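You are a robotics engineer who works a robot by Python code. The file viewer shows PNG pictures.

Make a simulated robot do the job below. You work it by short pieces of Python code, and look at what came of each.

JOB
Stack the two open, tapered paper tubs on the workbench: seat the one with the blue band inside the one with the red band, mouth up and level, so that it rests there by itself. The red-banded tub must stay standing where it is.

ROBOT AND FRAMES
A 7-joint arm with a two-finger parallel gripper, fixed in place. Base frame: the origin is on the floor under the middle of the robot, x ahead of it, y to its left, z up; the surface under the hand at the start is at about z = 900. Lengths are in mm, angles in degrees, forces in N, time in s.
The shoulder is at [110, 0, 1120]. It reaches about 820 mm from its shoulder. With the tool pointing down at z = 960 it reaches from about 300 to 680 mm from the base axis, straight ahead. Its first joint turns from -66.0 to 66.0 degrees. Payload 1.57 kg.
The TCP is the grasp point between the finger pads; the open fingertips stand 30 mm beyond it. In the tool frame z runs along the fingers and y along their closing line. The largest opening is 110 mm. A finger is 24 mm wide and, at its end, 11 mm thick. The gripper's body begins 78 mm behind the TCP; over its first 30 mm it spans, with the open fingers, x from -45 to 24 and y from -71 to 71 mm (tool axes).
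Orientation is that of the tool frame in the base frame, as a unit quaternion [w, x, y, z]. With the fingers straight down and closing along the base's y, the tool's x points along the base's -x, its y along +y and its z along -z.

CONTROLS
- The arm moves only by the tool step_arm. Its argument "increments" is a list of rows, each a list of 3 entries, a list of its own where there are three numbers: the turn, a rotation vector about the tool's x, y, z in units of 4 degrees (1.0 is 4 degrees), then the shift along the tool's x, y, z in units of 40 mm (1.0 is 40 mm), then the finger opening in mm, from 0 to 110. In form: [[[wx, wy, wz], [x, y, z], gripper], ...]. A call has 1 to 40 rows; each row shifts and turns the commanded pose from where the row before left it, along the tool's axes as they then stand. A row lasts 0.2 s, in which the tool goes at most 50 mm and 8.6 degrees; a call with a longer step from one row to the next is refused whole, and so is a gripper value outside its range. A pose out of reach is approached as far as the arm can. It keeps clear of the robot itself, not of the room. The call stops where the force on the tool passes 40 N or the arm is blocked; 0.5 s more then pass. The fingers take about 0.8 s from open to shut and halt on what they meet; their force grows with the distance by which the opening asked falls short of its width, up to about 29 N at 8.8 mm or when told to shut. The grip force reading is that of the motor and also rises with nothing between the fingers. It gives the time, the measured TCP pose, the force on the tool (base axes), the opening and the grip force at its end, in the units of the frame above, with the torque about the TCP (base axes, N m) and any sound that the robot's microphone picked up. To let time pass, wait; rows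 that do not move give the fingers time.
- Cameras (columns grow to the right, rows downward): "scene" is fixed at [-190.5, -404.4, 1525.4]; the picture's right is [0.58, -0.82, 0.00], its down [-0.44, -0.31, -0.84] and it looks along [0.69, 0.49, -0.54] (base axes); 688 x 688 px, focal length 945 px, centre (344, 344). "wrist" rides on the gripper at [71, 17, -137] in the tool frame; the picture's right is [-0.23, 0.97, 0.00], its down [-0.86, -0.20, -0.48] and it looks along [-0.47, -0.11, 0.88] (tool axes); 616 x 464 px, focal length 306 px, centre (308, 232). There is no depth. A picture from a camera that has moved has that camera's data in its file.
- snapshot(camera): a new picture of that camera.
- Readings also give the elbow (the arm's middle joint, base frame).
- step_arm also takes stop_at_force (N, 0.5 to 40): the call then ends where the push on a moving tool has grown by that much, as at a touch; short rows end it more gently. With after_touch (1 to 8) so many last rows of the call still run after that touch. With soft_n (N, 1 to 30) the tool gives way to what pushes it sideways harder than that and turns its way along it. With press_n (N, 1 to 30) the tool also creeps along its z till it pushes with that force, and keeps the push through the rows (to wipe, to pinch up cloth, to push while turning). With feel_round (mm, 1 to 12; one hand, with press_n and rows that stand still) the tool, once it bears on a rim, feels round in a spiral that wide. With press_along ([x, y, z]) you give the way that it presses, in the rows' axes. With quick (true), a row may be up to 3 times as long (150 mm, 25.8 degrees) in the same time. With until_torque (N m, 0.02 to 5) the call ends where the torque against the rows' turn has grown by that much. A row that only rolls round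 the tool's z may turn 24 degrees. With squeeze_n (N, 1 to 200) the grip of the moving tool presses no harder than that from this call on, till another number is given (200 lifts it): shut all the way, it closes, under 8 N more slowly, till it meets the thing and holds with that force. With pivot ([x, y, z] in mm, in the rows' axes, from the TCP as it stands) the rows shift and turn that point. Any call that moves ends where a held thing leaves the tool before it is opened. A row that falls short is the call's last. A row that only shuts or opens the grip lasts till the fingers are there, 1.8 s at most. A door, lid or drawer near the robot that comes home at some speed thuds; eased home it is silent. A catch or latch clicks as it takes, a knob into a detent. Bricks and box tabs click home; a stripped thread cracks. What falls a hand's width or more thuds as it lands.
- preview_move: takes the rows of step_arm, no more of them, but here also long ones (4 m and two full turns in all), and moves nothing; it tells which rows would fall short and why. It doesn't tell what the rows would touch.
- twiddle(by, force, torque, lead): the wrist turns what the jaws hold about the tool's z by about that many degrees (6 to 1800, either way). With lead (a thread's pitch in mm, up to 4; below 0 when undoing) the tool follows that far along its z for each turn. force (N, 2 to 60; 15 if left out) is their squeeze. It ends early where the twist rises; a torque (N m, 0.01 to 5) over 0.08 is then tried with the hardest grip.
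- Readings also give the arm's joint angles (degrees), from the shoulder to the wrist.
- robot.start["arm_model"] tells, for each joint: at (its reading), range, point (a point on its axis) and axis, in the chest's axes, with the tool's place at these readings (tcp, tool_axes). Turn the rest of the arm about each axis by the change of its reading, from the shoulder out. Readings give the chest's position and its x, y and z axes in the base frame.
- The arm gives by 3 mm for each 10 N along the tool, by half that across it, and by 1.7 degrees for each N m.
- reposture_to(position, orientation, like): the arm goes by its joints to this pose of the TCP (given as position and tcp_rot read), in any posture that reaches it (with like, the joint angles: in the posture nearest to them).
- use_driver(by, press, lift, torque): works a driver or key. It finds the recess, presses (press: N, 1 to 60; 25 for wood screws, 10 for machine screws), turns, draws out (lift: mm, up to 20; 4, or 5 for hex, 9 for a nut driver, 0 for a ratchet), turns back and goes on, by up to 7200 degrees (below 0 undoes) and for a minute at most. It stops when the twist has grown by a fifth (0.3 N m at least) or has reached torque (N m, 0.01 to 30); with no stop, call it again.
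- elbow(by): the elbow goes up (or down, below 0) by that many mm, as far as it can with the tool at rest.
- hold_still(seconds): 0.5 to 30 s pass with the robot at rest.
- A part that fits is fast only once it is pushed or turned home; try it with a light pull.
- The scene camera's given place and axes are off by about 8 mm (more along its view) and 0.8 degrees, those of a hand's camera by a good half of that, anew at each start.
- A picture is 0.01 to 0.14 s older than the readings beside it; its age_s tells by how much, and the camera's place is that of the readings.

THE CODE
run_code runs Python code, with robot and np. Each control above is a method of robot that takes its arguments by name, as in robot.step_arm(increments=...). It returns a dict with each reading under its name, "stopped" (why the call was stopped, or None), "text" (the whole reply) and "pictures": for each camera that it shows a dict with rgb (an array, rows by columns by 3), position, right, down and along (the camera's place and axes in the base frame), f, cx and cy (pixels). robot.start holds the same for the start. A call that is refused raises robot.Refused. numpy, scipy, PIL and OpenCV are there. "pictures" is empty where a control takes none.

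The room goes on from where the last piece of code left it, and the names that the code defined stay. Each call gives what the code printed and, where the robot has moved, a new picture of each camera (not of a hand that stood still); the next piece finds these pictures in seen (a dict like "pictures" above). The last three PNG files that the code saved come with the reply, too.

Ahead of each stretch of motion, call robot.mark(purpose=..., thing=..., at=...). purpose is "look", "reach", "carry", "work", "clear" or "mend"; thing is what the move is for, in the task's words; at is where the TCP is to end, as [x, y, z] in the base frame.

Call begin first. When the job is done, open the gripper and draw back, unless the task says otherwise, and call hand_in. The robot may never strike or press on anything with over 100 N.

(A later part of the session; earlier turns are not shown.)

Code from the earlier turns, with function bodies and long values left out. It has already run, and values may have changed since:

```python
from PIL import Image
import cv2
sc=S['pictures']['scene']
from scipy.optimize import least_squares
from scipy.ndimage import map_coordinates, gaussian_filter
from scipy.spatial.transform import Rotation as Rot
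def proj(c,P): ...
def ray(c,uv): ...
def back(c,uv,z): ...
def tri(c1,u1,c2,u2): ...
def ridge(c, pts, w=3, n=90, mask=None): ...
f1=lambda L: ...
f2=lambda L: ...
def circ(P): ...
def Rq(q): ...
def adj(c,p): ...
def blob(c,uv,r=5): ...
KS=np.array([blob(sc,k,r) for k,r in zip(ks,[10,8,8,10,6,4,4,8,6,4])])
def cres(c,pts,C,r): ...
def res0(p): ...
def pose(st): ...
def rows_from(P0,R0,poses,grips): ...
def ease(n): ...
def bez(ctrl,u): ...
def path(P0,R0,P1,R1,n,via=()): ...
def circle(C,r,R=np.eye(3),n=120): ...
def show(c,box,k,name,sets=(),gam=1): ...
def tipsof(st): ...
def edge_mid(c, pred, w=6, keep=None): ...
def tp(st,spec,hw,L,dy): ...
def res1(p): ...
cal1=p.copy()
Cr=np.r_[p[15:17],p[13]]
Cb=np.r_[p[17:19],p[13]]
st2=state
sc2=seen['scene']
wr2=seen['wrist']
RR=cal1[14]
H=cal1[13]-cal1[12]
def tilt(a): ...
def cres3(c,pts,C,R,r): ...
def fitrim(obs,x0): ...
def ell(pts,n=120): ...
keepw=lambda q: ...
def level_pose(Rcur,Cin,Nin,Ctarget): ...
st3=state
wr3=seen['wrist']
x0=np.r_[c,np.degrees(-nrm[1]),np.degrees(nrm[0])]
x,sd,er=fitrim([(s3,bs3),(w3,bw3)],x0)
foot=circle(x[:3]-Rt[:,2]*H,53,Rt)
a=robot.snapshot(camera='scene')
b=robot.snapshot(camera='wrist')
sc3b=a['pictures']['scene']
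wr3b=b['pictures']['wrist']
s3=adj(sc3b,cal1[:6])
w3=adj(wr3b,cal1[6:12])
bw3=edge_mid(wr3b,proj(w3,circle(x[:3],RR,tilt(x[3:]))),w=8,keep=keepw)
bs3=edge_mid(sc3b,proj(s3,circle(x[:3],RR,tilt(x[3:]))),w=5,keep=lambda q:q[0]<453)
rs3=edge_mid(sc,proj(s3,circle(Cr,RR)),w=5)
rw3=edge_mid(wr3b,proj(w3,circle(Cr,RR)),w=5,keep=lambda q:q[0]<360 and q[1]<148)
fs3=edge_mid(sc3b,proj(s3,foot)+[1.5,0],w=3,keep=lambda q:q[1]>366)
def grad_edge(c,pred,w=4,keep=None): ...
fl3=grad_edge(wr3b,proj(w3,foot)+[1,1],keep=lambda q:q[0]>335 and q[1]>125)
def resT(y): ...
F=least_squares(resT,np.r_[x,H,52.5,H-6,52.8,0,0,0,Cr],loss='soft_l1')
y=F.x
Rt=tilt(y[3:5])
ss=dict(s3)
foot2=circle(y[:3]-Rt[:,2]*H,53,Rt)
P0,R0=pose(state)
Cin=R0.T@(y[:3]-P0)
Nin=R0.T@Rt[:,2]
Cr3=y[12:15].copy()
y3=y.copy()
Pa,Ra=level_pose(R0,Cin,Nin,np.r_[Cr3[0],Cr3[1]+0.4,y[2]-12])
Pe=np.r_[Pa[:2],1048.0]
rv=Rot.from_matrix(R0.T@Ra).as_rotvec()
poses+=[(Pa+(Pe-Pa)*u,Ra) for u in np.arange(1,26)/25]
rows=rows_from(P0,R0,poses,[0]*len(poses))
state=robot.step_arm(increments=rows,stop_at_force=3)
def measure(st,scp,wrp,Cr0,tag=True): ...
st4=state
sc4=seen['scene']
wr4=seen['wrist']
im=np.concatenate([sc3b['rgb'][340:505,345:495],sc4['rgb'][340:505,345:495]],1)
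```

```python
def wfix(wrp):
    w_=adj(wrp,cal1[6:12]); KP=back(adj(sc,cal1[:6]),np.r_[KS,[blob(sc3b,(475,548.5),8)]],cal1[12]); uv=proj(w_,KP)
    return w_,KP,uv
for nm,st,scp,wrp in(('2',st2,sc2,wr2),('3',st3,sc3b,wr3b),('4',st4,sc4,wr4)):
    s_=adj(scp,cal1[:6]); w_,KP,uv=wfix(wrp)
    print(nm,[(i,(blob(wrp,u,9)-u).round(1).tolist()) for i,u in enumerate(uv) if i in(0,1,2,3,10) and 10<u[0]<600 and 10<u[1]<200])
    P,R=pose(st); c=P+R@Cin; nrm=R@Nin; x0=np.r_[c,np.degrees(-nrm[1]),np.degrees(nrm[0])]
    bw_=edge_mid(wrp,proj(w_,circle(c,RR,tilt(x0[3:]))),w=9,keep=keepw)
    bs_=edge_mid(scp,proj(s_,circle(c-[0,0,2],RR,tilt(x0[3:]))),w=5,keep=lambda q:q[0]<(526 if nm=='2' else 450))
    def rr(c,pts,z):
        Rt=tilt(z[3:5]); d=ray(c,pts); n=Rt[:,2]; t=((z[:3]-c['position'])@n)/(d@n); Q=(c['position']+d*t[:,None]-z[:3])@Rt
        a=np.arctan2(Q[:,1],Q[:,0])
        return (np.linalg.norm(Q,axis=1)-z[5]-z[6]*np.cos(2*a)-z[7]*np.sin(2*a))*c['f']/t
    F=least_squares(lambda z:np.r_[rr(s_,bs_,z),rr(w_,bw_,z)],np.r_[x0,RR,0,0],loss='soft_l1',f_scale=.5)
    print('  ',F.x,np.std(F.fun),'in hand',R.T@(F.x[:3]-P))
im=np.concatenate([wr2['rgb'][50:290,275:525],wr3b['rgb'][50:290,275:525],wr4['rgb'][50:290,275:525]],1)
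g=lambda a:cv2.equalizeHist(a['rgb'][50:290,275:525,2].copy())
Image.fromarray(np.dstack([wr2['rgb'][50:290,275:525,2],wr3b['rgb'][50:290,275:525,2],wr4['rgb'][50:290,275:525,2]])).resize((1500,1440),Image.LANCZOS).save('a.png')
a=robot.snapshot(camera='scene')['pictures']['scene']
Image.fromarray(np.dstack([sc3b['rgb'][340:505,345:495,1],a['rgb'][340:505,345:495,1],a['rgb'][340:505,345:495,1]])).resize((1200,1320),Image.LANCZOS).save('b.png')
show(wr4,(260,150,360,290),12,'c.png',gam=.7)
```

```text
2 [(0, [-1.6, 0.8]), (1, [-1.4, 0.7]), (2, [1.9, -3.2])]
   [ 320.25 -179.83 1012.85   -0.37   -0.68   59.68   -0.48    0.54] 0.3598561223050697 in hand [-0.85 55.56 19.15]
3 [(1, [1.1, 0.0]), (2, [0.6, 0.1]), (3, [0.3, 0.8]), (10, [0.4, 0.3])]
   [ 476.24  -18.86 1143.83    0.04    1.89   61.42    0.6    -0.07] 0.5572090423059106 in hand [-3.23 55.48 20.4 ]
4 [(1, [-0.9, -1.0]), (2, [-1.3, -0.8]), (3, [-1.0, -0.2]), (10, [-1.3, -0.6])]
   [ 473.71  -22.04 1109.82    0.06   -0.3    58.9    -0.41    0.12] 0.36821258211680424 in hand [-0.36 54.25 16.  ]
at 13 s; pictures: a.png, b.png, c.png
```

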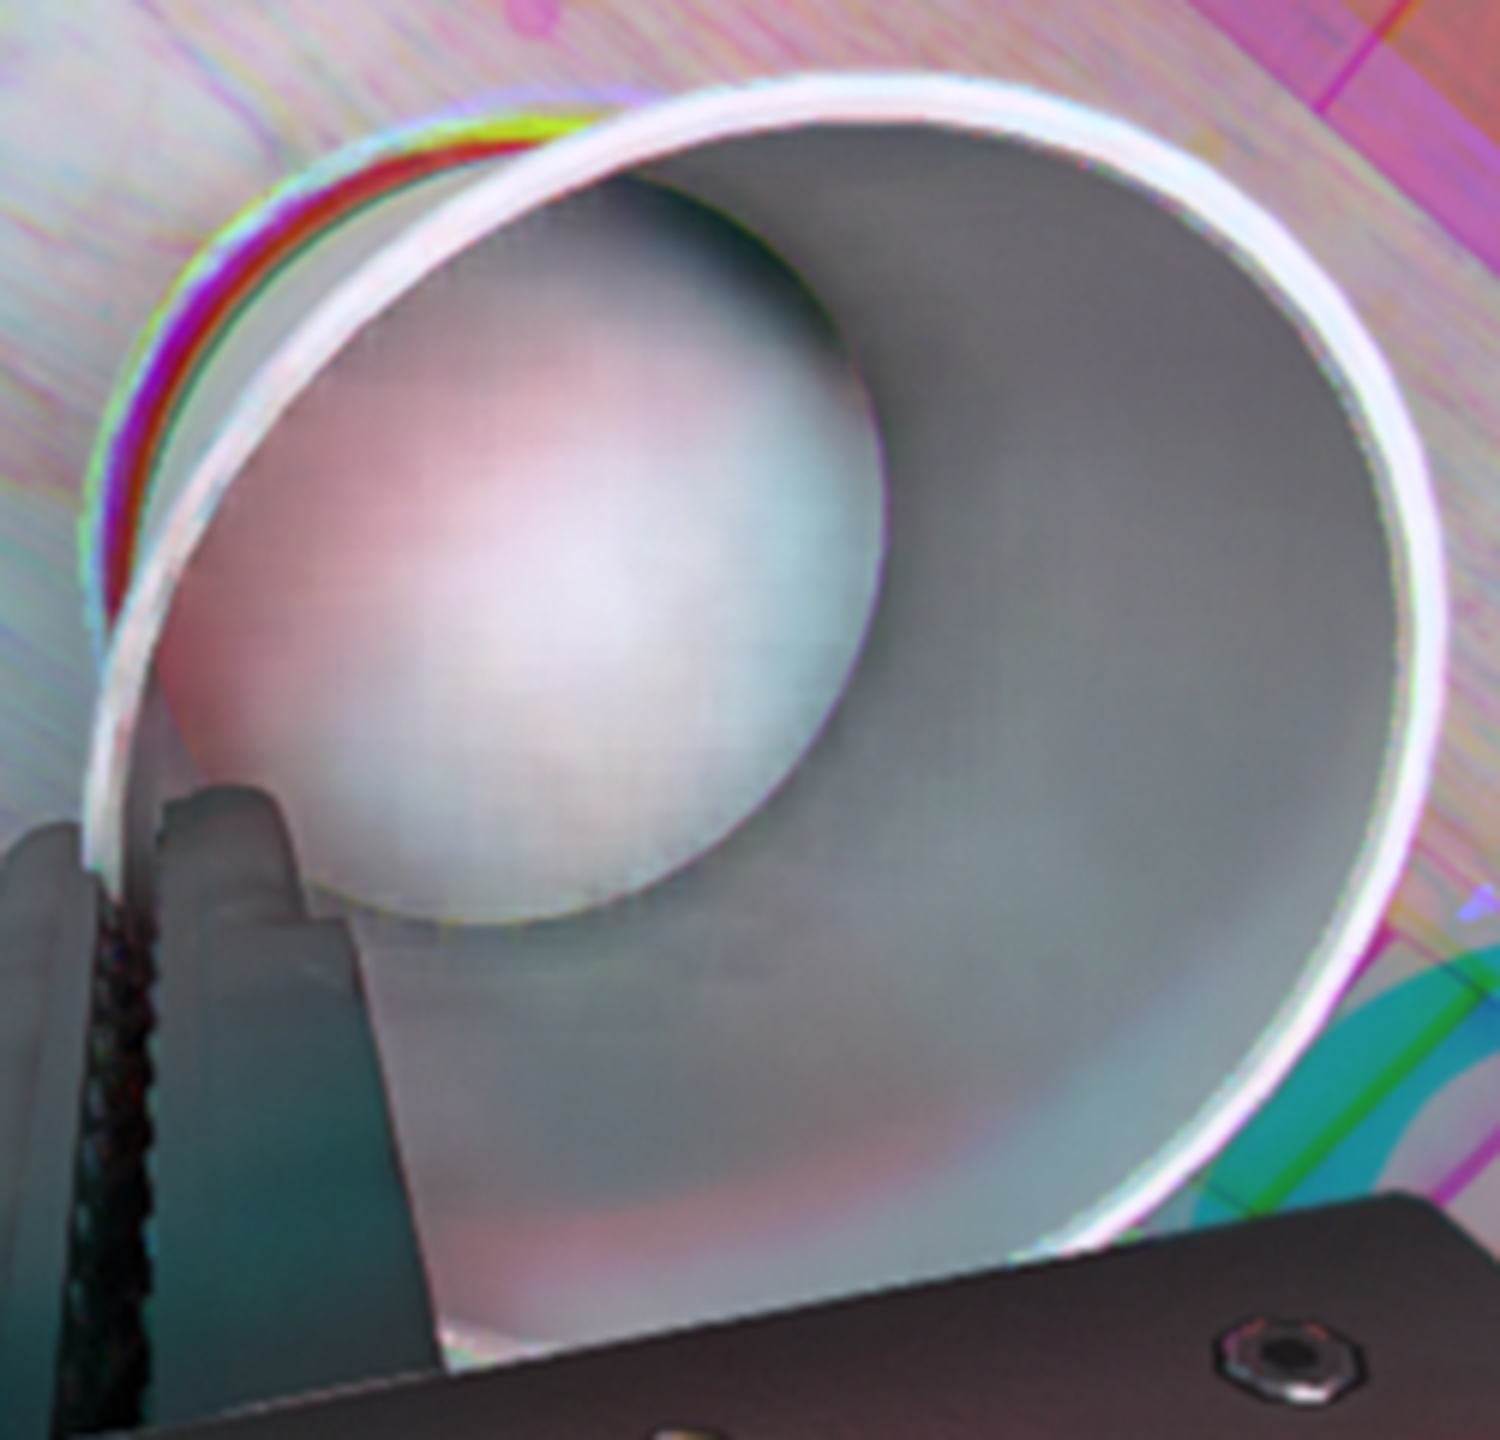

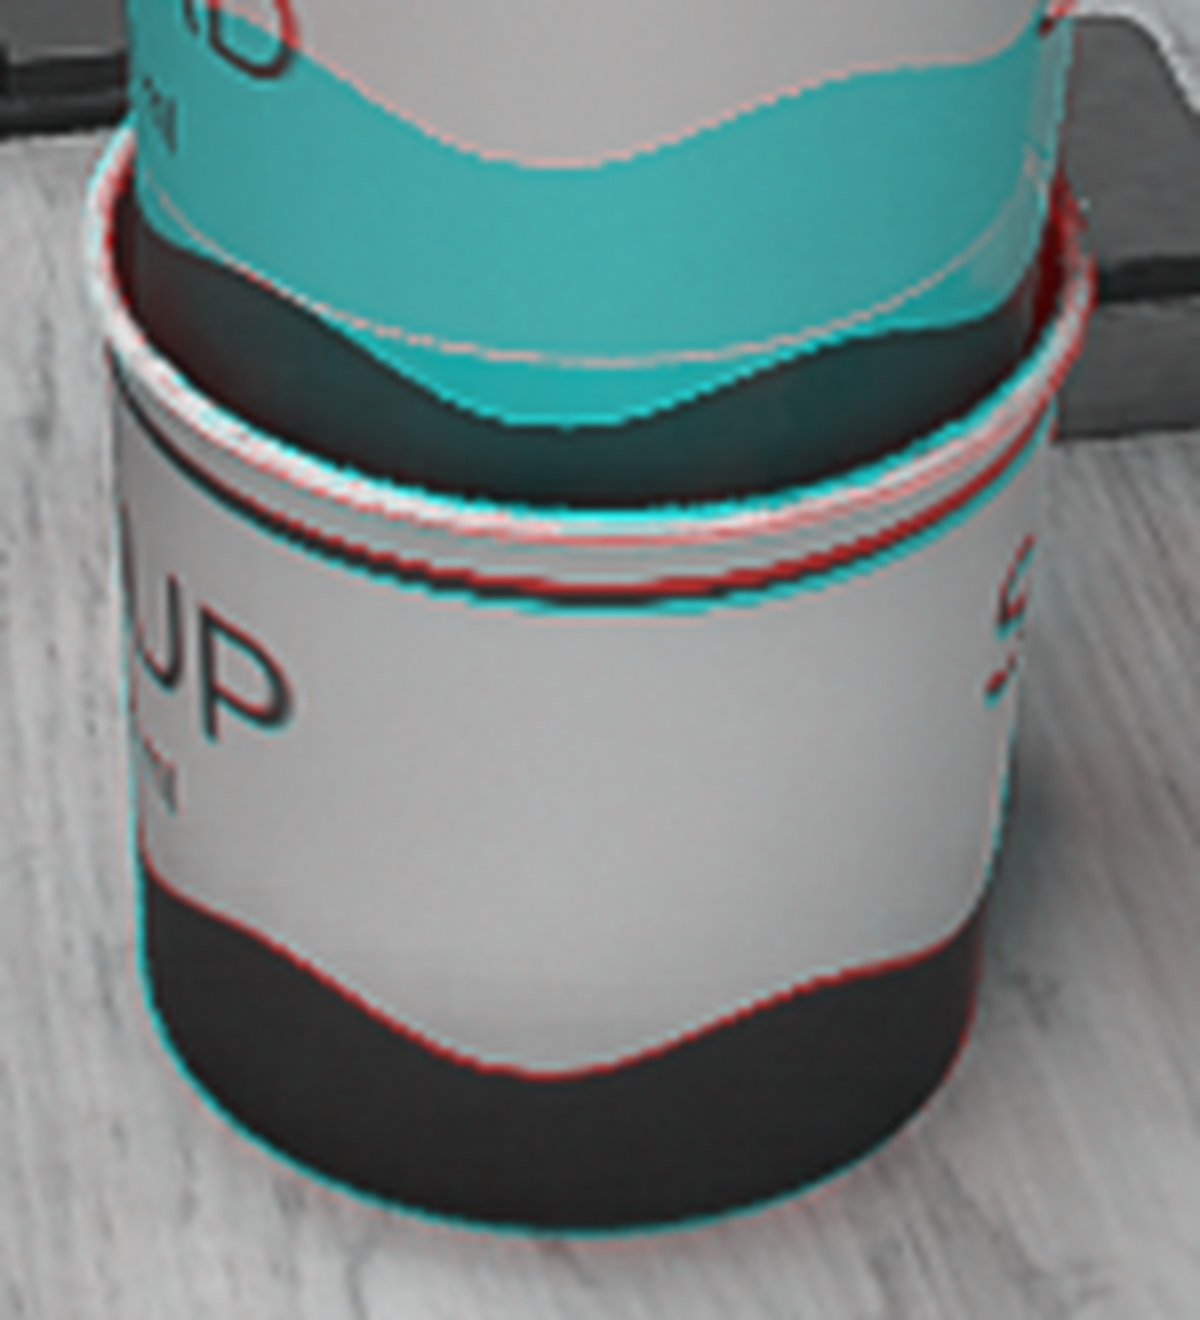

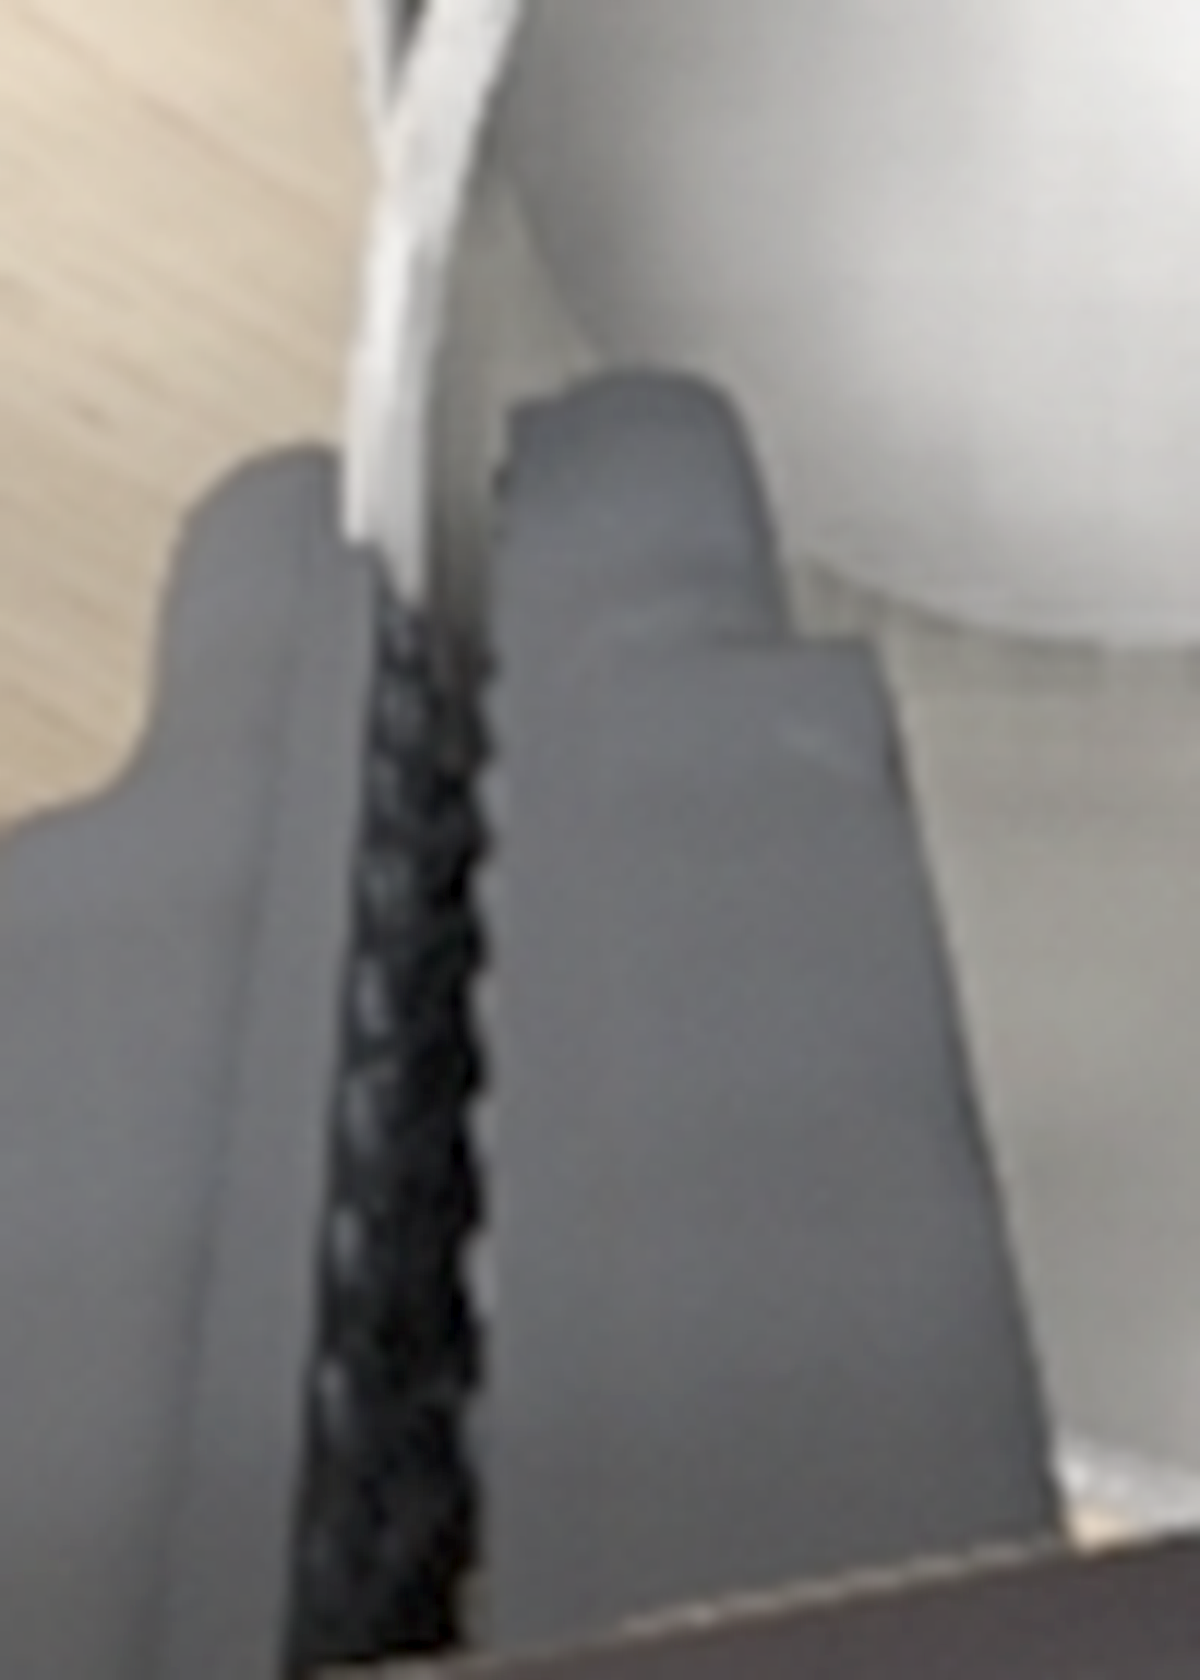

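```python
P0,R0=pose(state)
robot.mark(purpose='work',thing='blue-banded tub',at=(P0-[0,0,5]).round(1).tolist())
state=robot.step_arm(increments=[[[0,0,0],[0,0,0],0]]*8,press_n=5,press_along=(R0.T@[0,0,-1]).tolist()); print(state['text'])
```

```text
clock: 14.9
position: [474.2, -78.0, 1122.1]
tcp_rot: [-0.001, -0.002, 1.0, 0.025]
ft_force: [0.3, -1.1, 4.9]
mean force: [0.25, -0.94, 2.96]
ft_torque: [0.03, 0.03, 0.03]
gripper_width: 3.8
finger_force: 15.5
joint angles: [-0.7, 20.1, -10.3, 92.0, 6.8, 68.9, -11.7]
elbow: [251.5, -1.8, 1428.6]
joints allow a turn about the tool's z of: [230.0, -230.0]
chest position: [109.9, -0.0, 1120.6]
chest axes: [[1.0, 0.0, 0.0], [0.0, 1.0, 0.0], [0.0, 0.0, 1.0]]
at 15 s; pictures: scene, wrist
```

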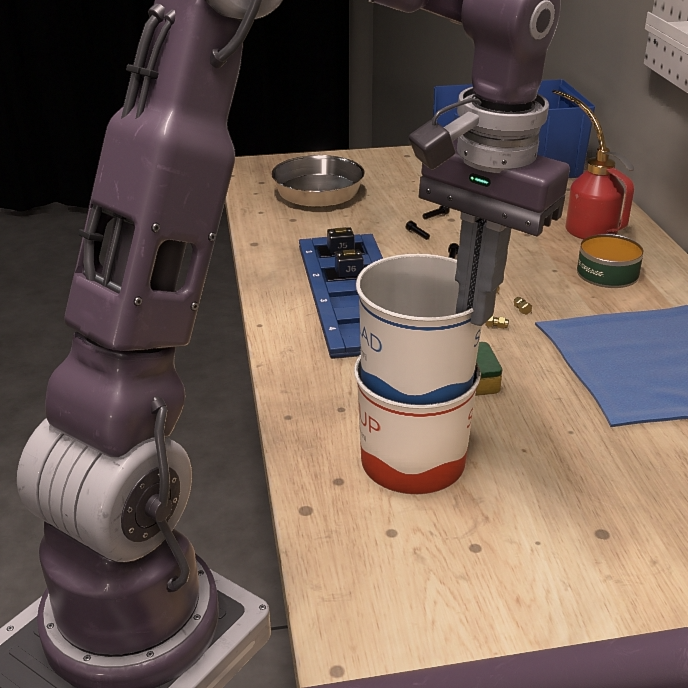

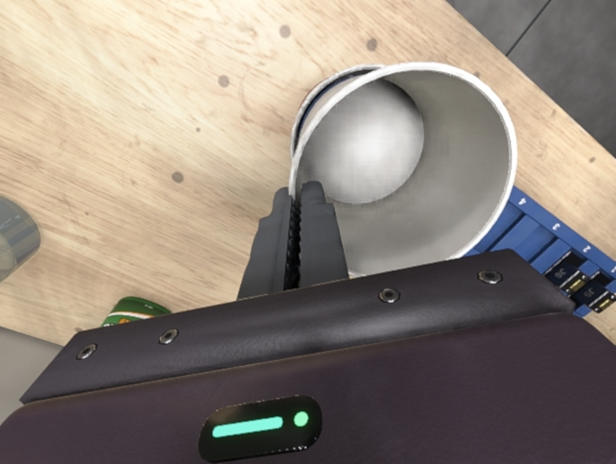

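```python
st5=state; sc5=seen['scene']; wr5=seen['wrist']
def both(scp,wrp,xb0,keepb=keepw,keeps=lambda q:q[0]<450,floor=True):
    s_=adj(scp,cal1[:6]); w_,KP,uv=wfix(wrp)
    idx=[i for i in (1,2,3,10) if 12<uv[i][0]<600 and 12<uv[i][1]<200]
    kk=np.array([blob(wrp,uv[i],9) for i in idx])
    Rt=tilt(xb0[3:5])
    bw_=edge_mid(wrp,proj(w_,circle(xb0[:3],RR,Rt)),w=9,keep=keepb)
    bs_=edge_mid(scp,proj(s_,circle(xb0[:3],RR,Rt)),w=5,keep=keeps)
    rs_=edge_mid(scp,proj(s_,circle(Cr,RR)),w=5,keep=lambda q:q[1]>372)
    rw_=edge_mid(wrp,proj(w_,circle(Cr,RR)),w=5,keep=lambda q:q[0]<365 and q[1]<135)
    fl_=grad_edge(wrp,proj(w_,circle(xb0[:3]-Rt[:,2]*y3[7],y3[8],Rt)),keep=lambda q:q[0]>335 and q[1]>125)
    def r_(z):
        ww=adj(w_,z[10:16]); Rb=tilt(z[3:5]); Rr=tilt(z[8:10])
        return np.concatenate([cres3(s_,bs_,z[:3],Rb,RR),cres3(ww,bw_,z[:3],Rb,RR),cres3(ww,fl_,z[:3]-Rb[:,2]*y3[7],Rb,y3[8])*.5,
          cres3(s_,rs_,z[5:8],Rr,RR),cres3(ww,rw_,z[5:8],Rr,RR),(proj(ww,KP[idx])-kk).ravel()*2,z[10:16]/[.8,.8,.8,.2,.2,.2],z[8:10]/.2,[(z[7]-Cr[2])/.2]])
    F=least_squares(r_,np.r_[xb0,Cr,0,0,np.zeros(6)],loss='soft_l1'); z=F.x
    Rb=tilt(z[3:5]); ft=z[:3]-Rb[:,2]*H
    print('blue',z[:5],'red',z[5:10],'cam',z[10:],np.std(F.fun)); print('foot - red rim',ft-z[5:8])
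    ww=adj(w_,z[10:16])
    show(ww,(260,20,530,290),6,'a.png',[(proj(ww,circle(z[:3],RR,Rb)),'blue'),(proj(ww,circle(z[5:8],RR)),'red'),(proj(ww,circle(ft,53.2,Rb)),'lime')])
    show(s_,(330,240,520,510),6,'b.png',[(proj(s_,circle(z[:3],RR,Rb)),'blue'),(proj(s_,circle(z[5:8],RR)),'red'),(proj(s_,circle(Cr-[0,0,H],53.2)),'yellow'),(proj(s_,circle(ft,53.2,Rb)),'lime')])
    return z
P,R=pose(st5)
z5=both(sc5,wr5,np.r_[P+R@Cin,1,0])
# unwrap the printed bands to compare the tubs' turn
def unwrap(c,C,Rt):
    A,Z=np.meshgrid(np.radians(np.arange(130,290,.2)),np.arange(60,0,-.2))
    r=53.3+Z*5.7/H
    Q=np.stack([r*np.cos(A),r*np.sin(A),Z-H],-1).reshape(-1,3)@Rt.T+C; uv=proj(c,Q)
    return np.dstack([map_coordinates(c['rgb'][:,:,k],[uv[:,1]-.5,uv[:,0]-.5],order=1).reshape(A.shape) for k in range(3)])
s5=adj(sc5,cal1[:6])
Image.fromarray(np.concatenate([unwrap(adj(sc,cal1[:6]),Cb,np.eye(3)),unwrap(s5,z5[:3],tilt(z5[3:5])),unwrap(s5,z5[5:8],np.eye(3))])).save('c.png')
```

```text
blue [ 474.49  -21.73 1107.19    0.93    0.29] red [ 474.21  -20.38 1012.3     0.01   -0.01] cam [ 0.2  -1.07  0.86 -0.1   0.05 -0.03] 0.32267496739610263
foot - red rim [ -0.29   0.5  -18.55]
at 15 s; pictures: a.png, b.png, c.png
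```

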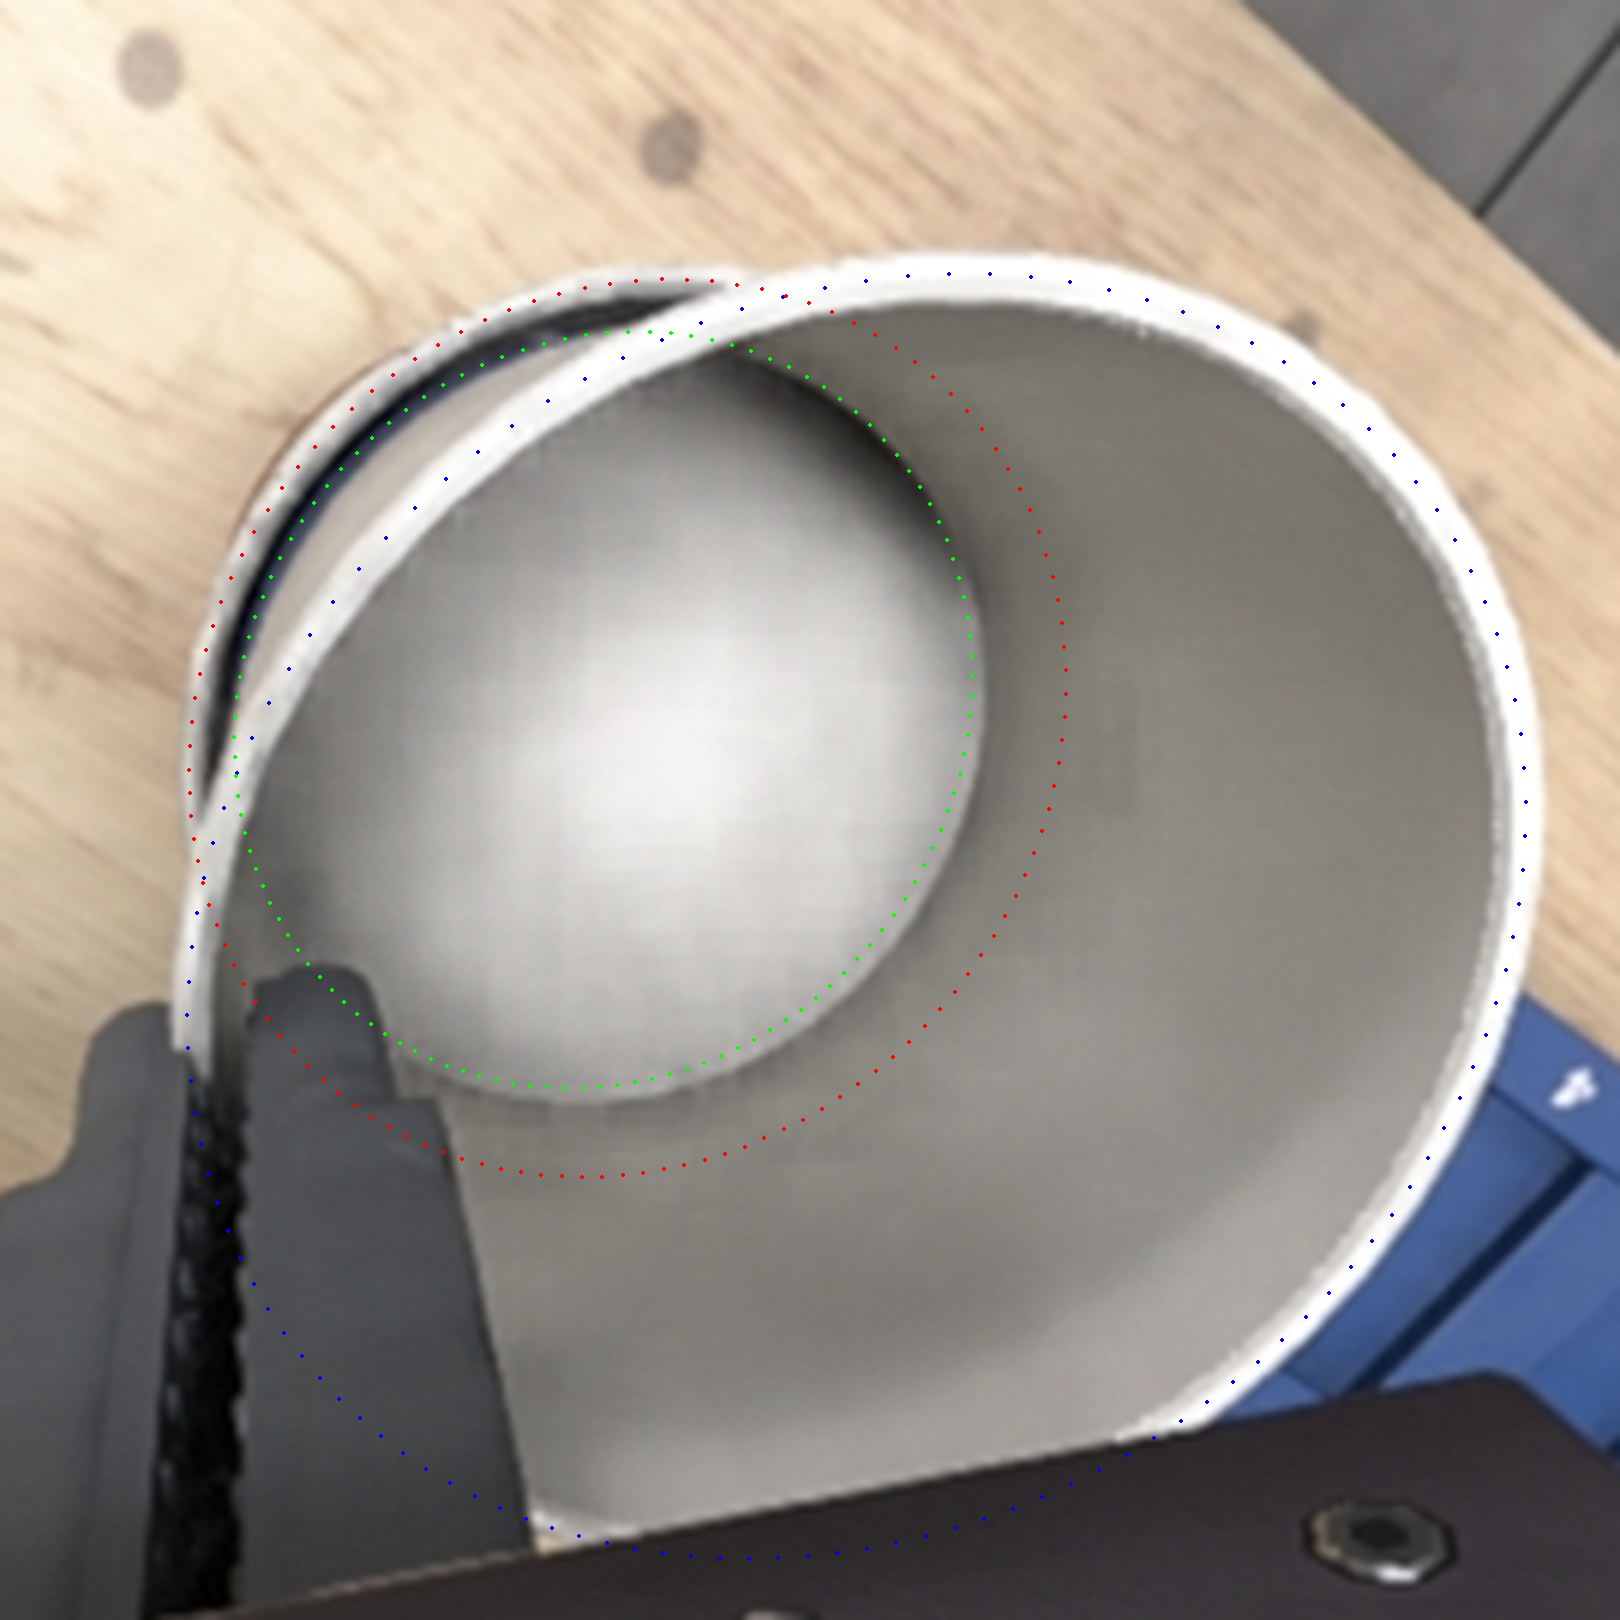

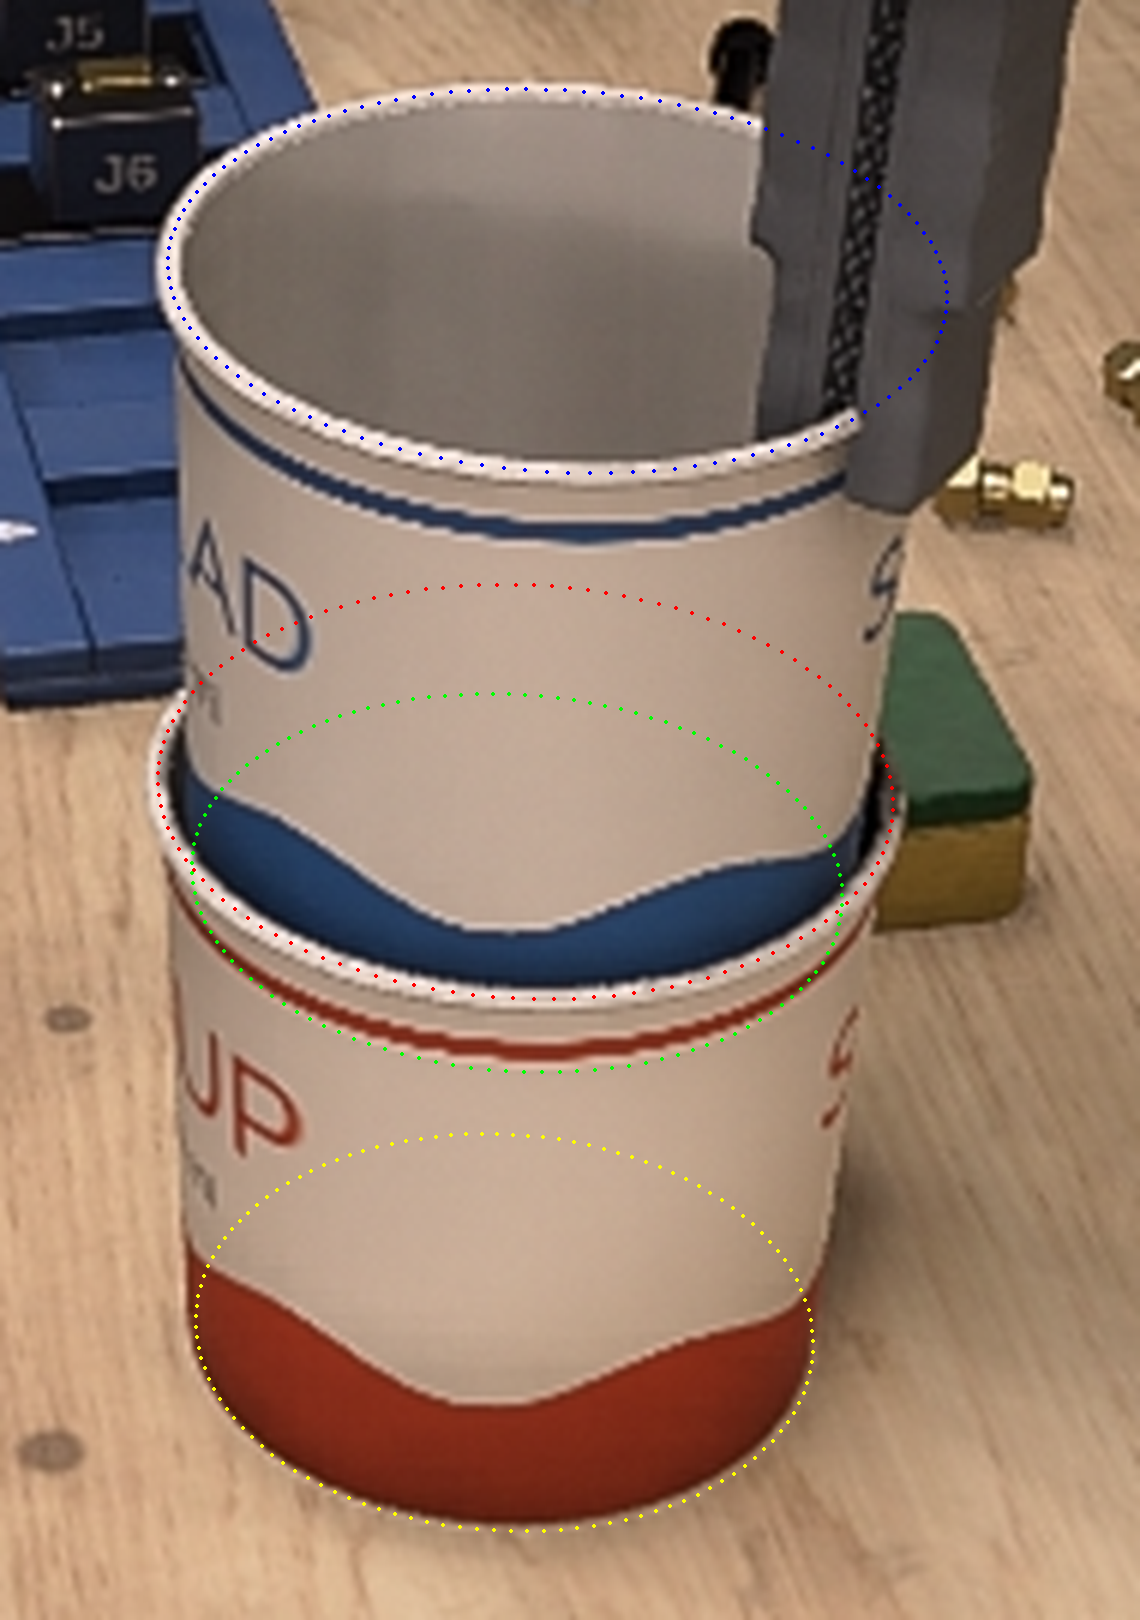

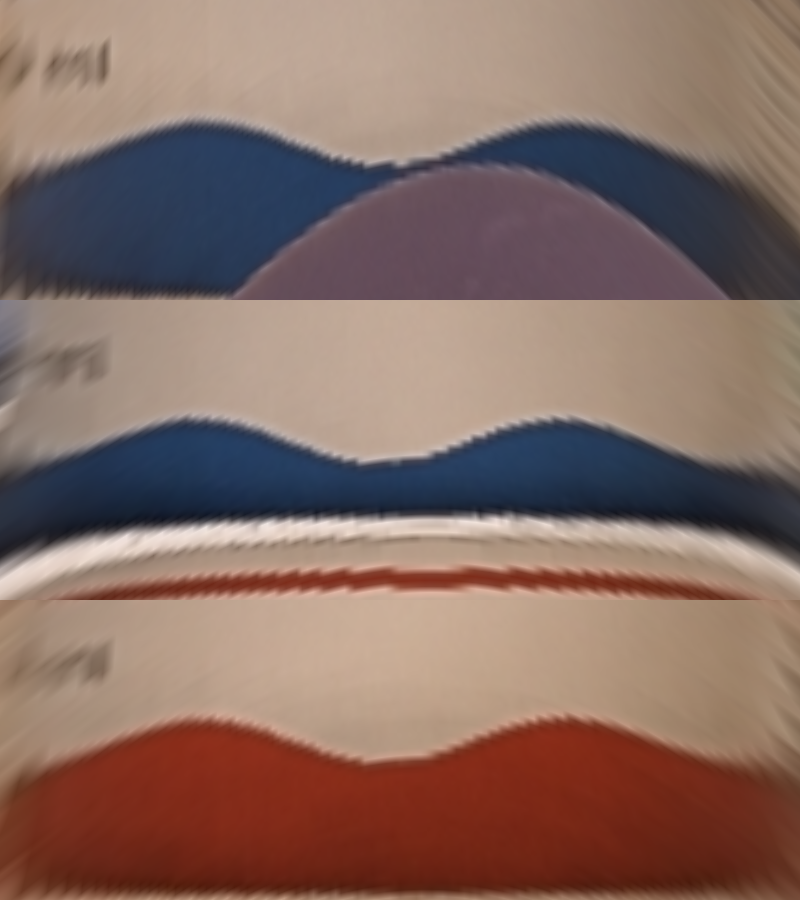

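```python
def phase(c,C,Rt,a0=155,a1=262):
    U=unwrap(c,C,Rt).astype(float)[:,:,1]; A=np.arange(130,290,.2); Z=np.arange(60,0,-.2); aa=[];zz=[]
    for j,a in enumerate(A):
        if a0<a<a1:
            col=U[:,j]; top=col[90:105].mean(); k=100+np.argmax(col[100:]<(top+55)/2); aa.append(a); zz.append(Z[k])
    aa=np.radians(aa); M=np.c_[np.cos(5*aa),np.sin(5*aa),np.ones(len(aa)),np.sin(aa-np.radians(208))]
    k=np.linalg.lstsq(M,zz,rcond=None)[0]
    return (np.degrees(np.arctan2(k[1],k[0]))/5).round(2),k[2:].round(2)
s0=adj(sc,cal1[:6])
print('start blue',phase(s0,Cb,np.eye(3)),'red',phase(s0,Cr,np.eye(3)))
print('now blue',phase(s5,z5[:3],tilt(z5[3:5])),'red',phase(s5,z5[5:8],np.eye(3)))
```

```text
start blue (np.float64(26.84), array([31.13, -0.11])) red (np.float64(26.97), array([31.52, -0.05]))
now blue (np.float64(25.53), array([31.62, -0.09])) red (np.float64(26.58), array([31.91,  0.29]))
at 15 s; pictures: none, as the robot has not moved
```

```python
P0,R0=pose(state)
ft=z5[:3]-tilt(z5[3:5])[:,2]*H
n=8
wv=R0.T@np.array([-0.9,-0.25,1.7])/4/n
rows=[[wv.tolist(),[0,0,0],0]]*n+[[[0,0,0],[0,0,0],0]]*4
robot.mark(purpose='work',thing='blue-banded tub',at=(P0+[1,2,-3]).round(1).tolist())
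state=robot.step_arm(increments=rows,press_n=5,press_along=(R0.T@[0,0,-1]).tolist(),pivot=(R0.T@(ft-P0)).tolist()); print(state['text'])
st6=state
sc6=robot.snapshot(camera='scene')['pictures']['scene']; wr6=robot.snapshot(camera='wrist')['pictures']['wrist']
P,R=pose(st6)
z6=both(sc6,wr6,np.r_[P+R@Cin,0,0]); s6=adj(sc6,cal1[:6])
print('now blue',phase(s6,z6[:3],tilt(z6[3:5])),'red',phase(s6,z6[5:8],np.eye(3)))
```

```text
clock: 17.8
position: [475.3, -74.4, 1119.8]
tcp_rot: [0.003, -0.018, 1.0, 0.015]
ft_force: [0.6, -0.3, 2.6]
mean force: [0.54, -0.39, 2.25]
ft_torque: [0.15, -0.04, -0.04]
gripper_width: 4.3
finger_force: 15.4
joint angles: [-1.7, 19.9, -10.1, 93.1, 5.6, 67.3, -12.0]
elbow: [250.3, -2.2, 1427.5]
joints allow a turn about the tool's z of: [230.0, -230.0]
chest position: [109.9, -0.0, 1120.6]
chest axes: [[1.0, 0.0, 0.0], [0.0, 1.0, 0.0], [0.0, 0.0, 1.0]]
blue [ 474.39  -19.19 1104.02    0.24    0.11] red [ 474.27  -19.2  1012.31    0.03    0.04] cam [-0.01 -0.23  0.49 -0.07 -0.06  0.  ] 0.39732496945511625
foot - red rim [ -0.1    0.48 -21.75]
now blue (np.float64(27.15), array([31.72, -0.16])) red (np.float64(27.95), array([32.  ,  0.41]))
at 18 s; pictures: scene, wrist, a.png, b.png
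```

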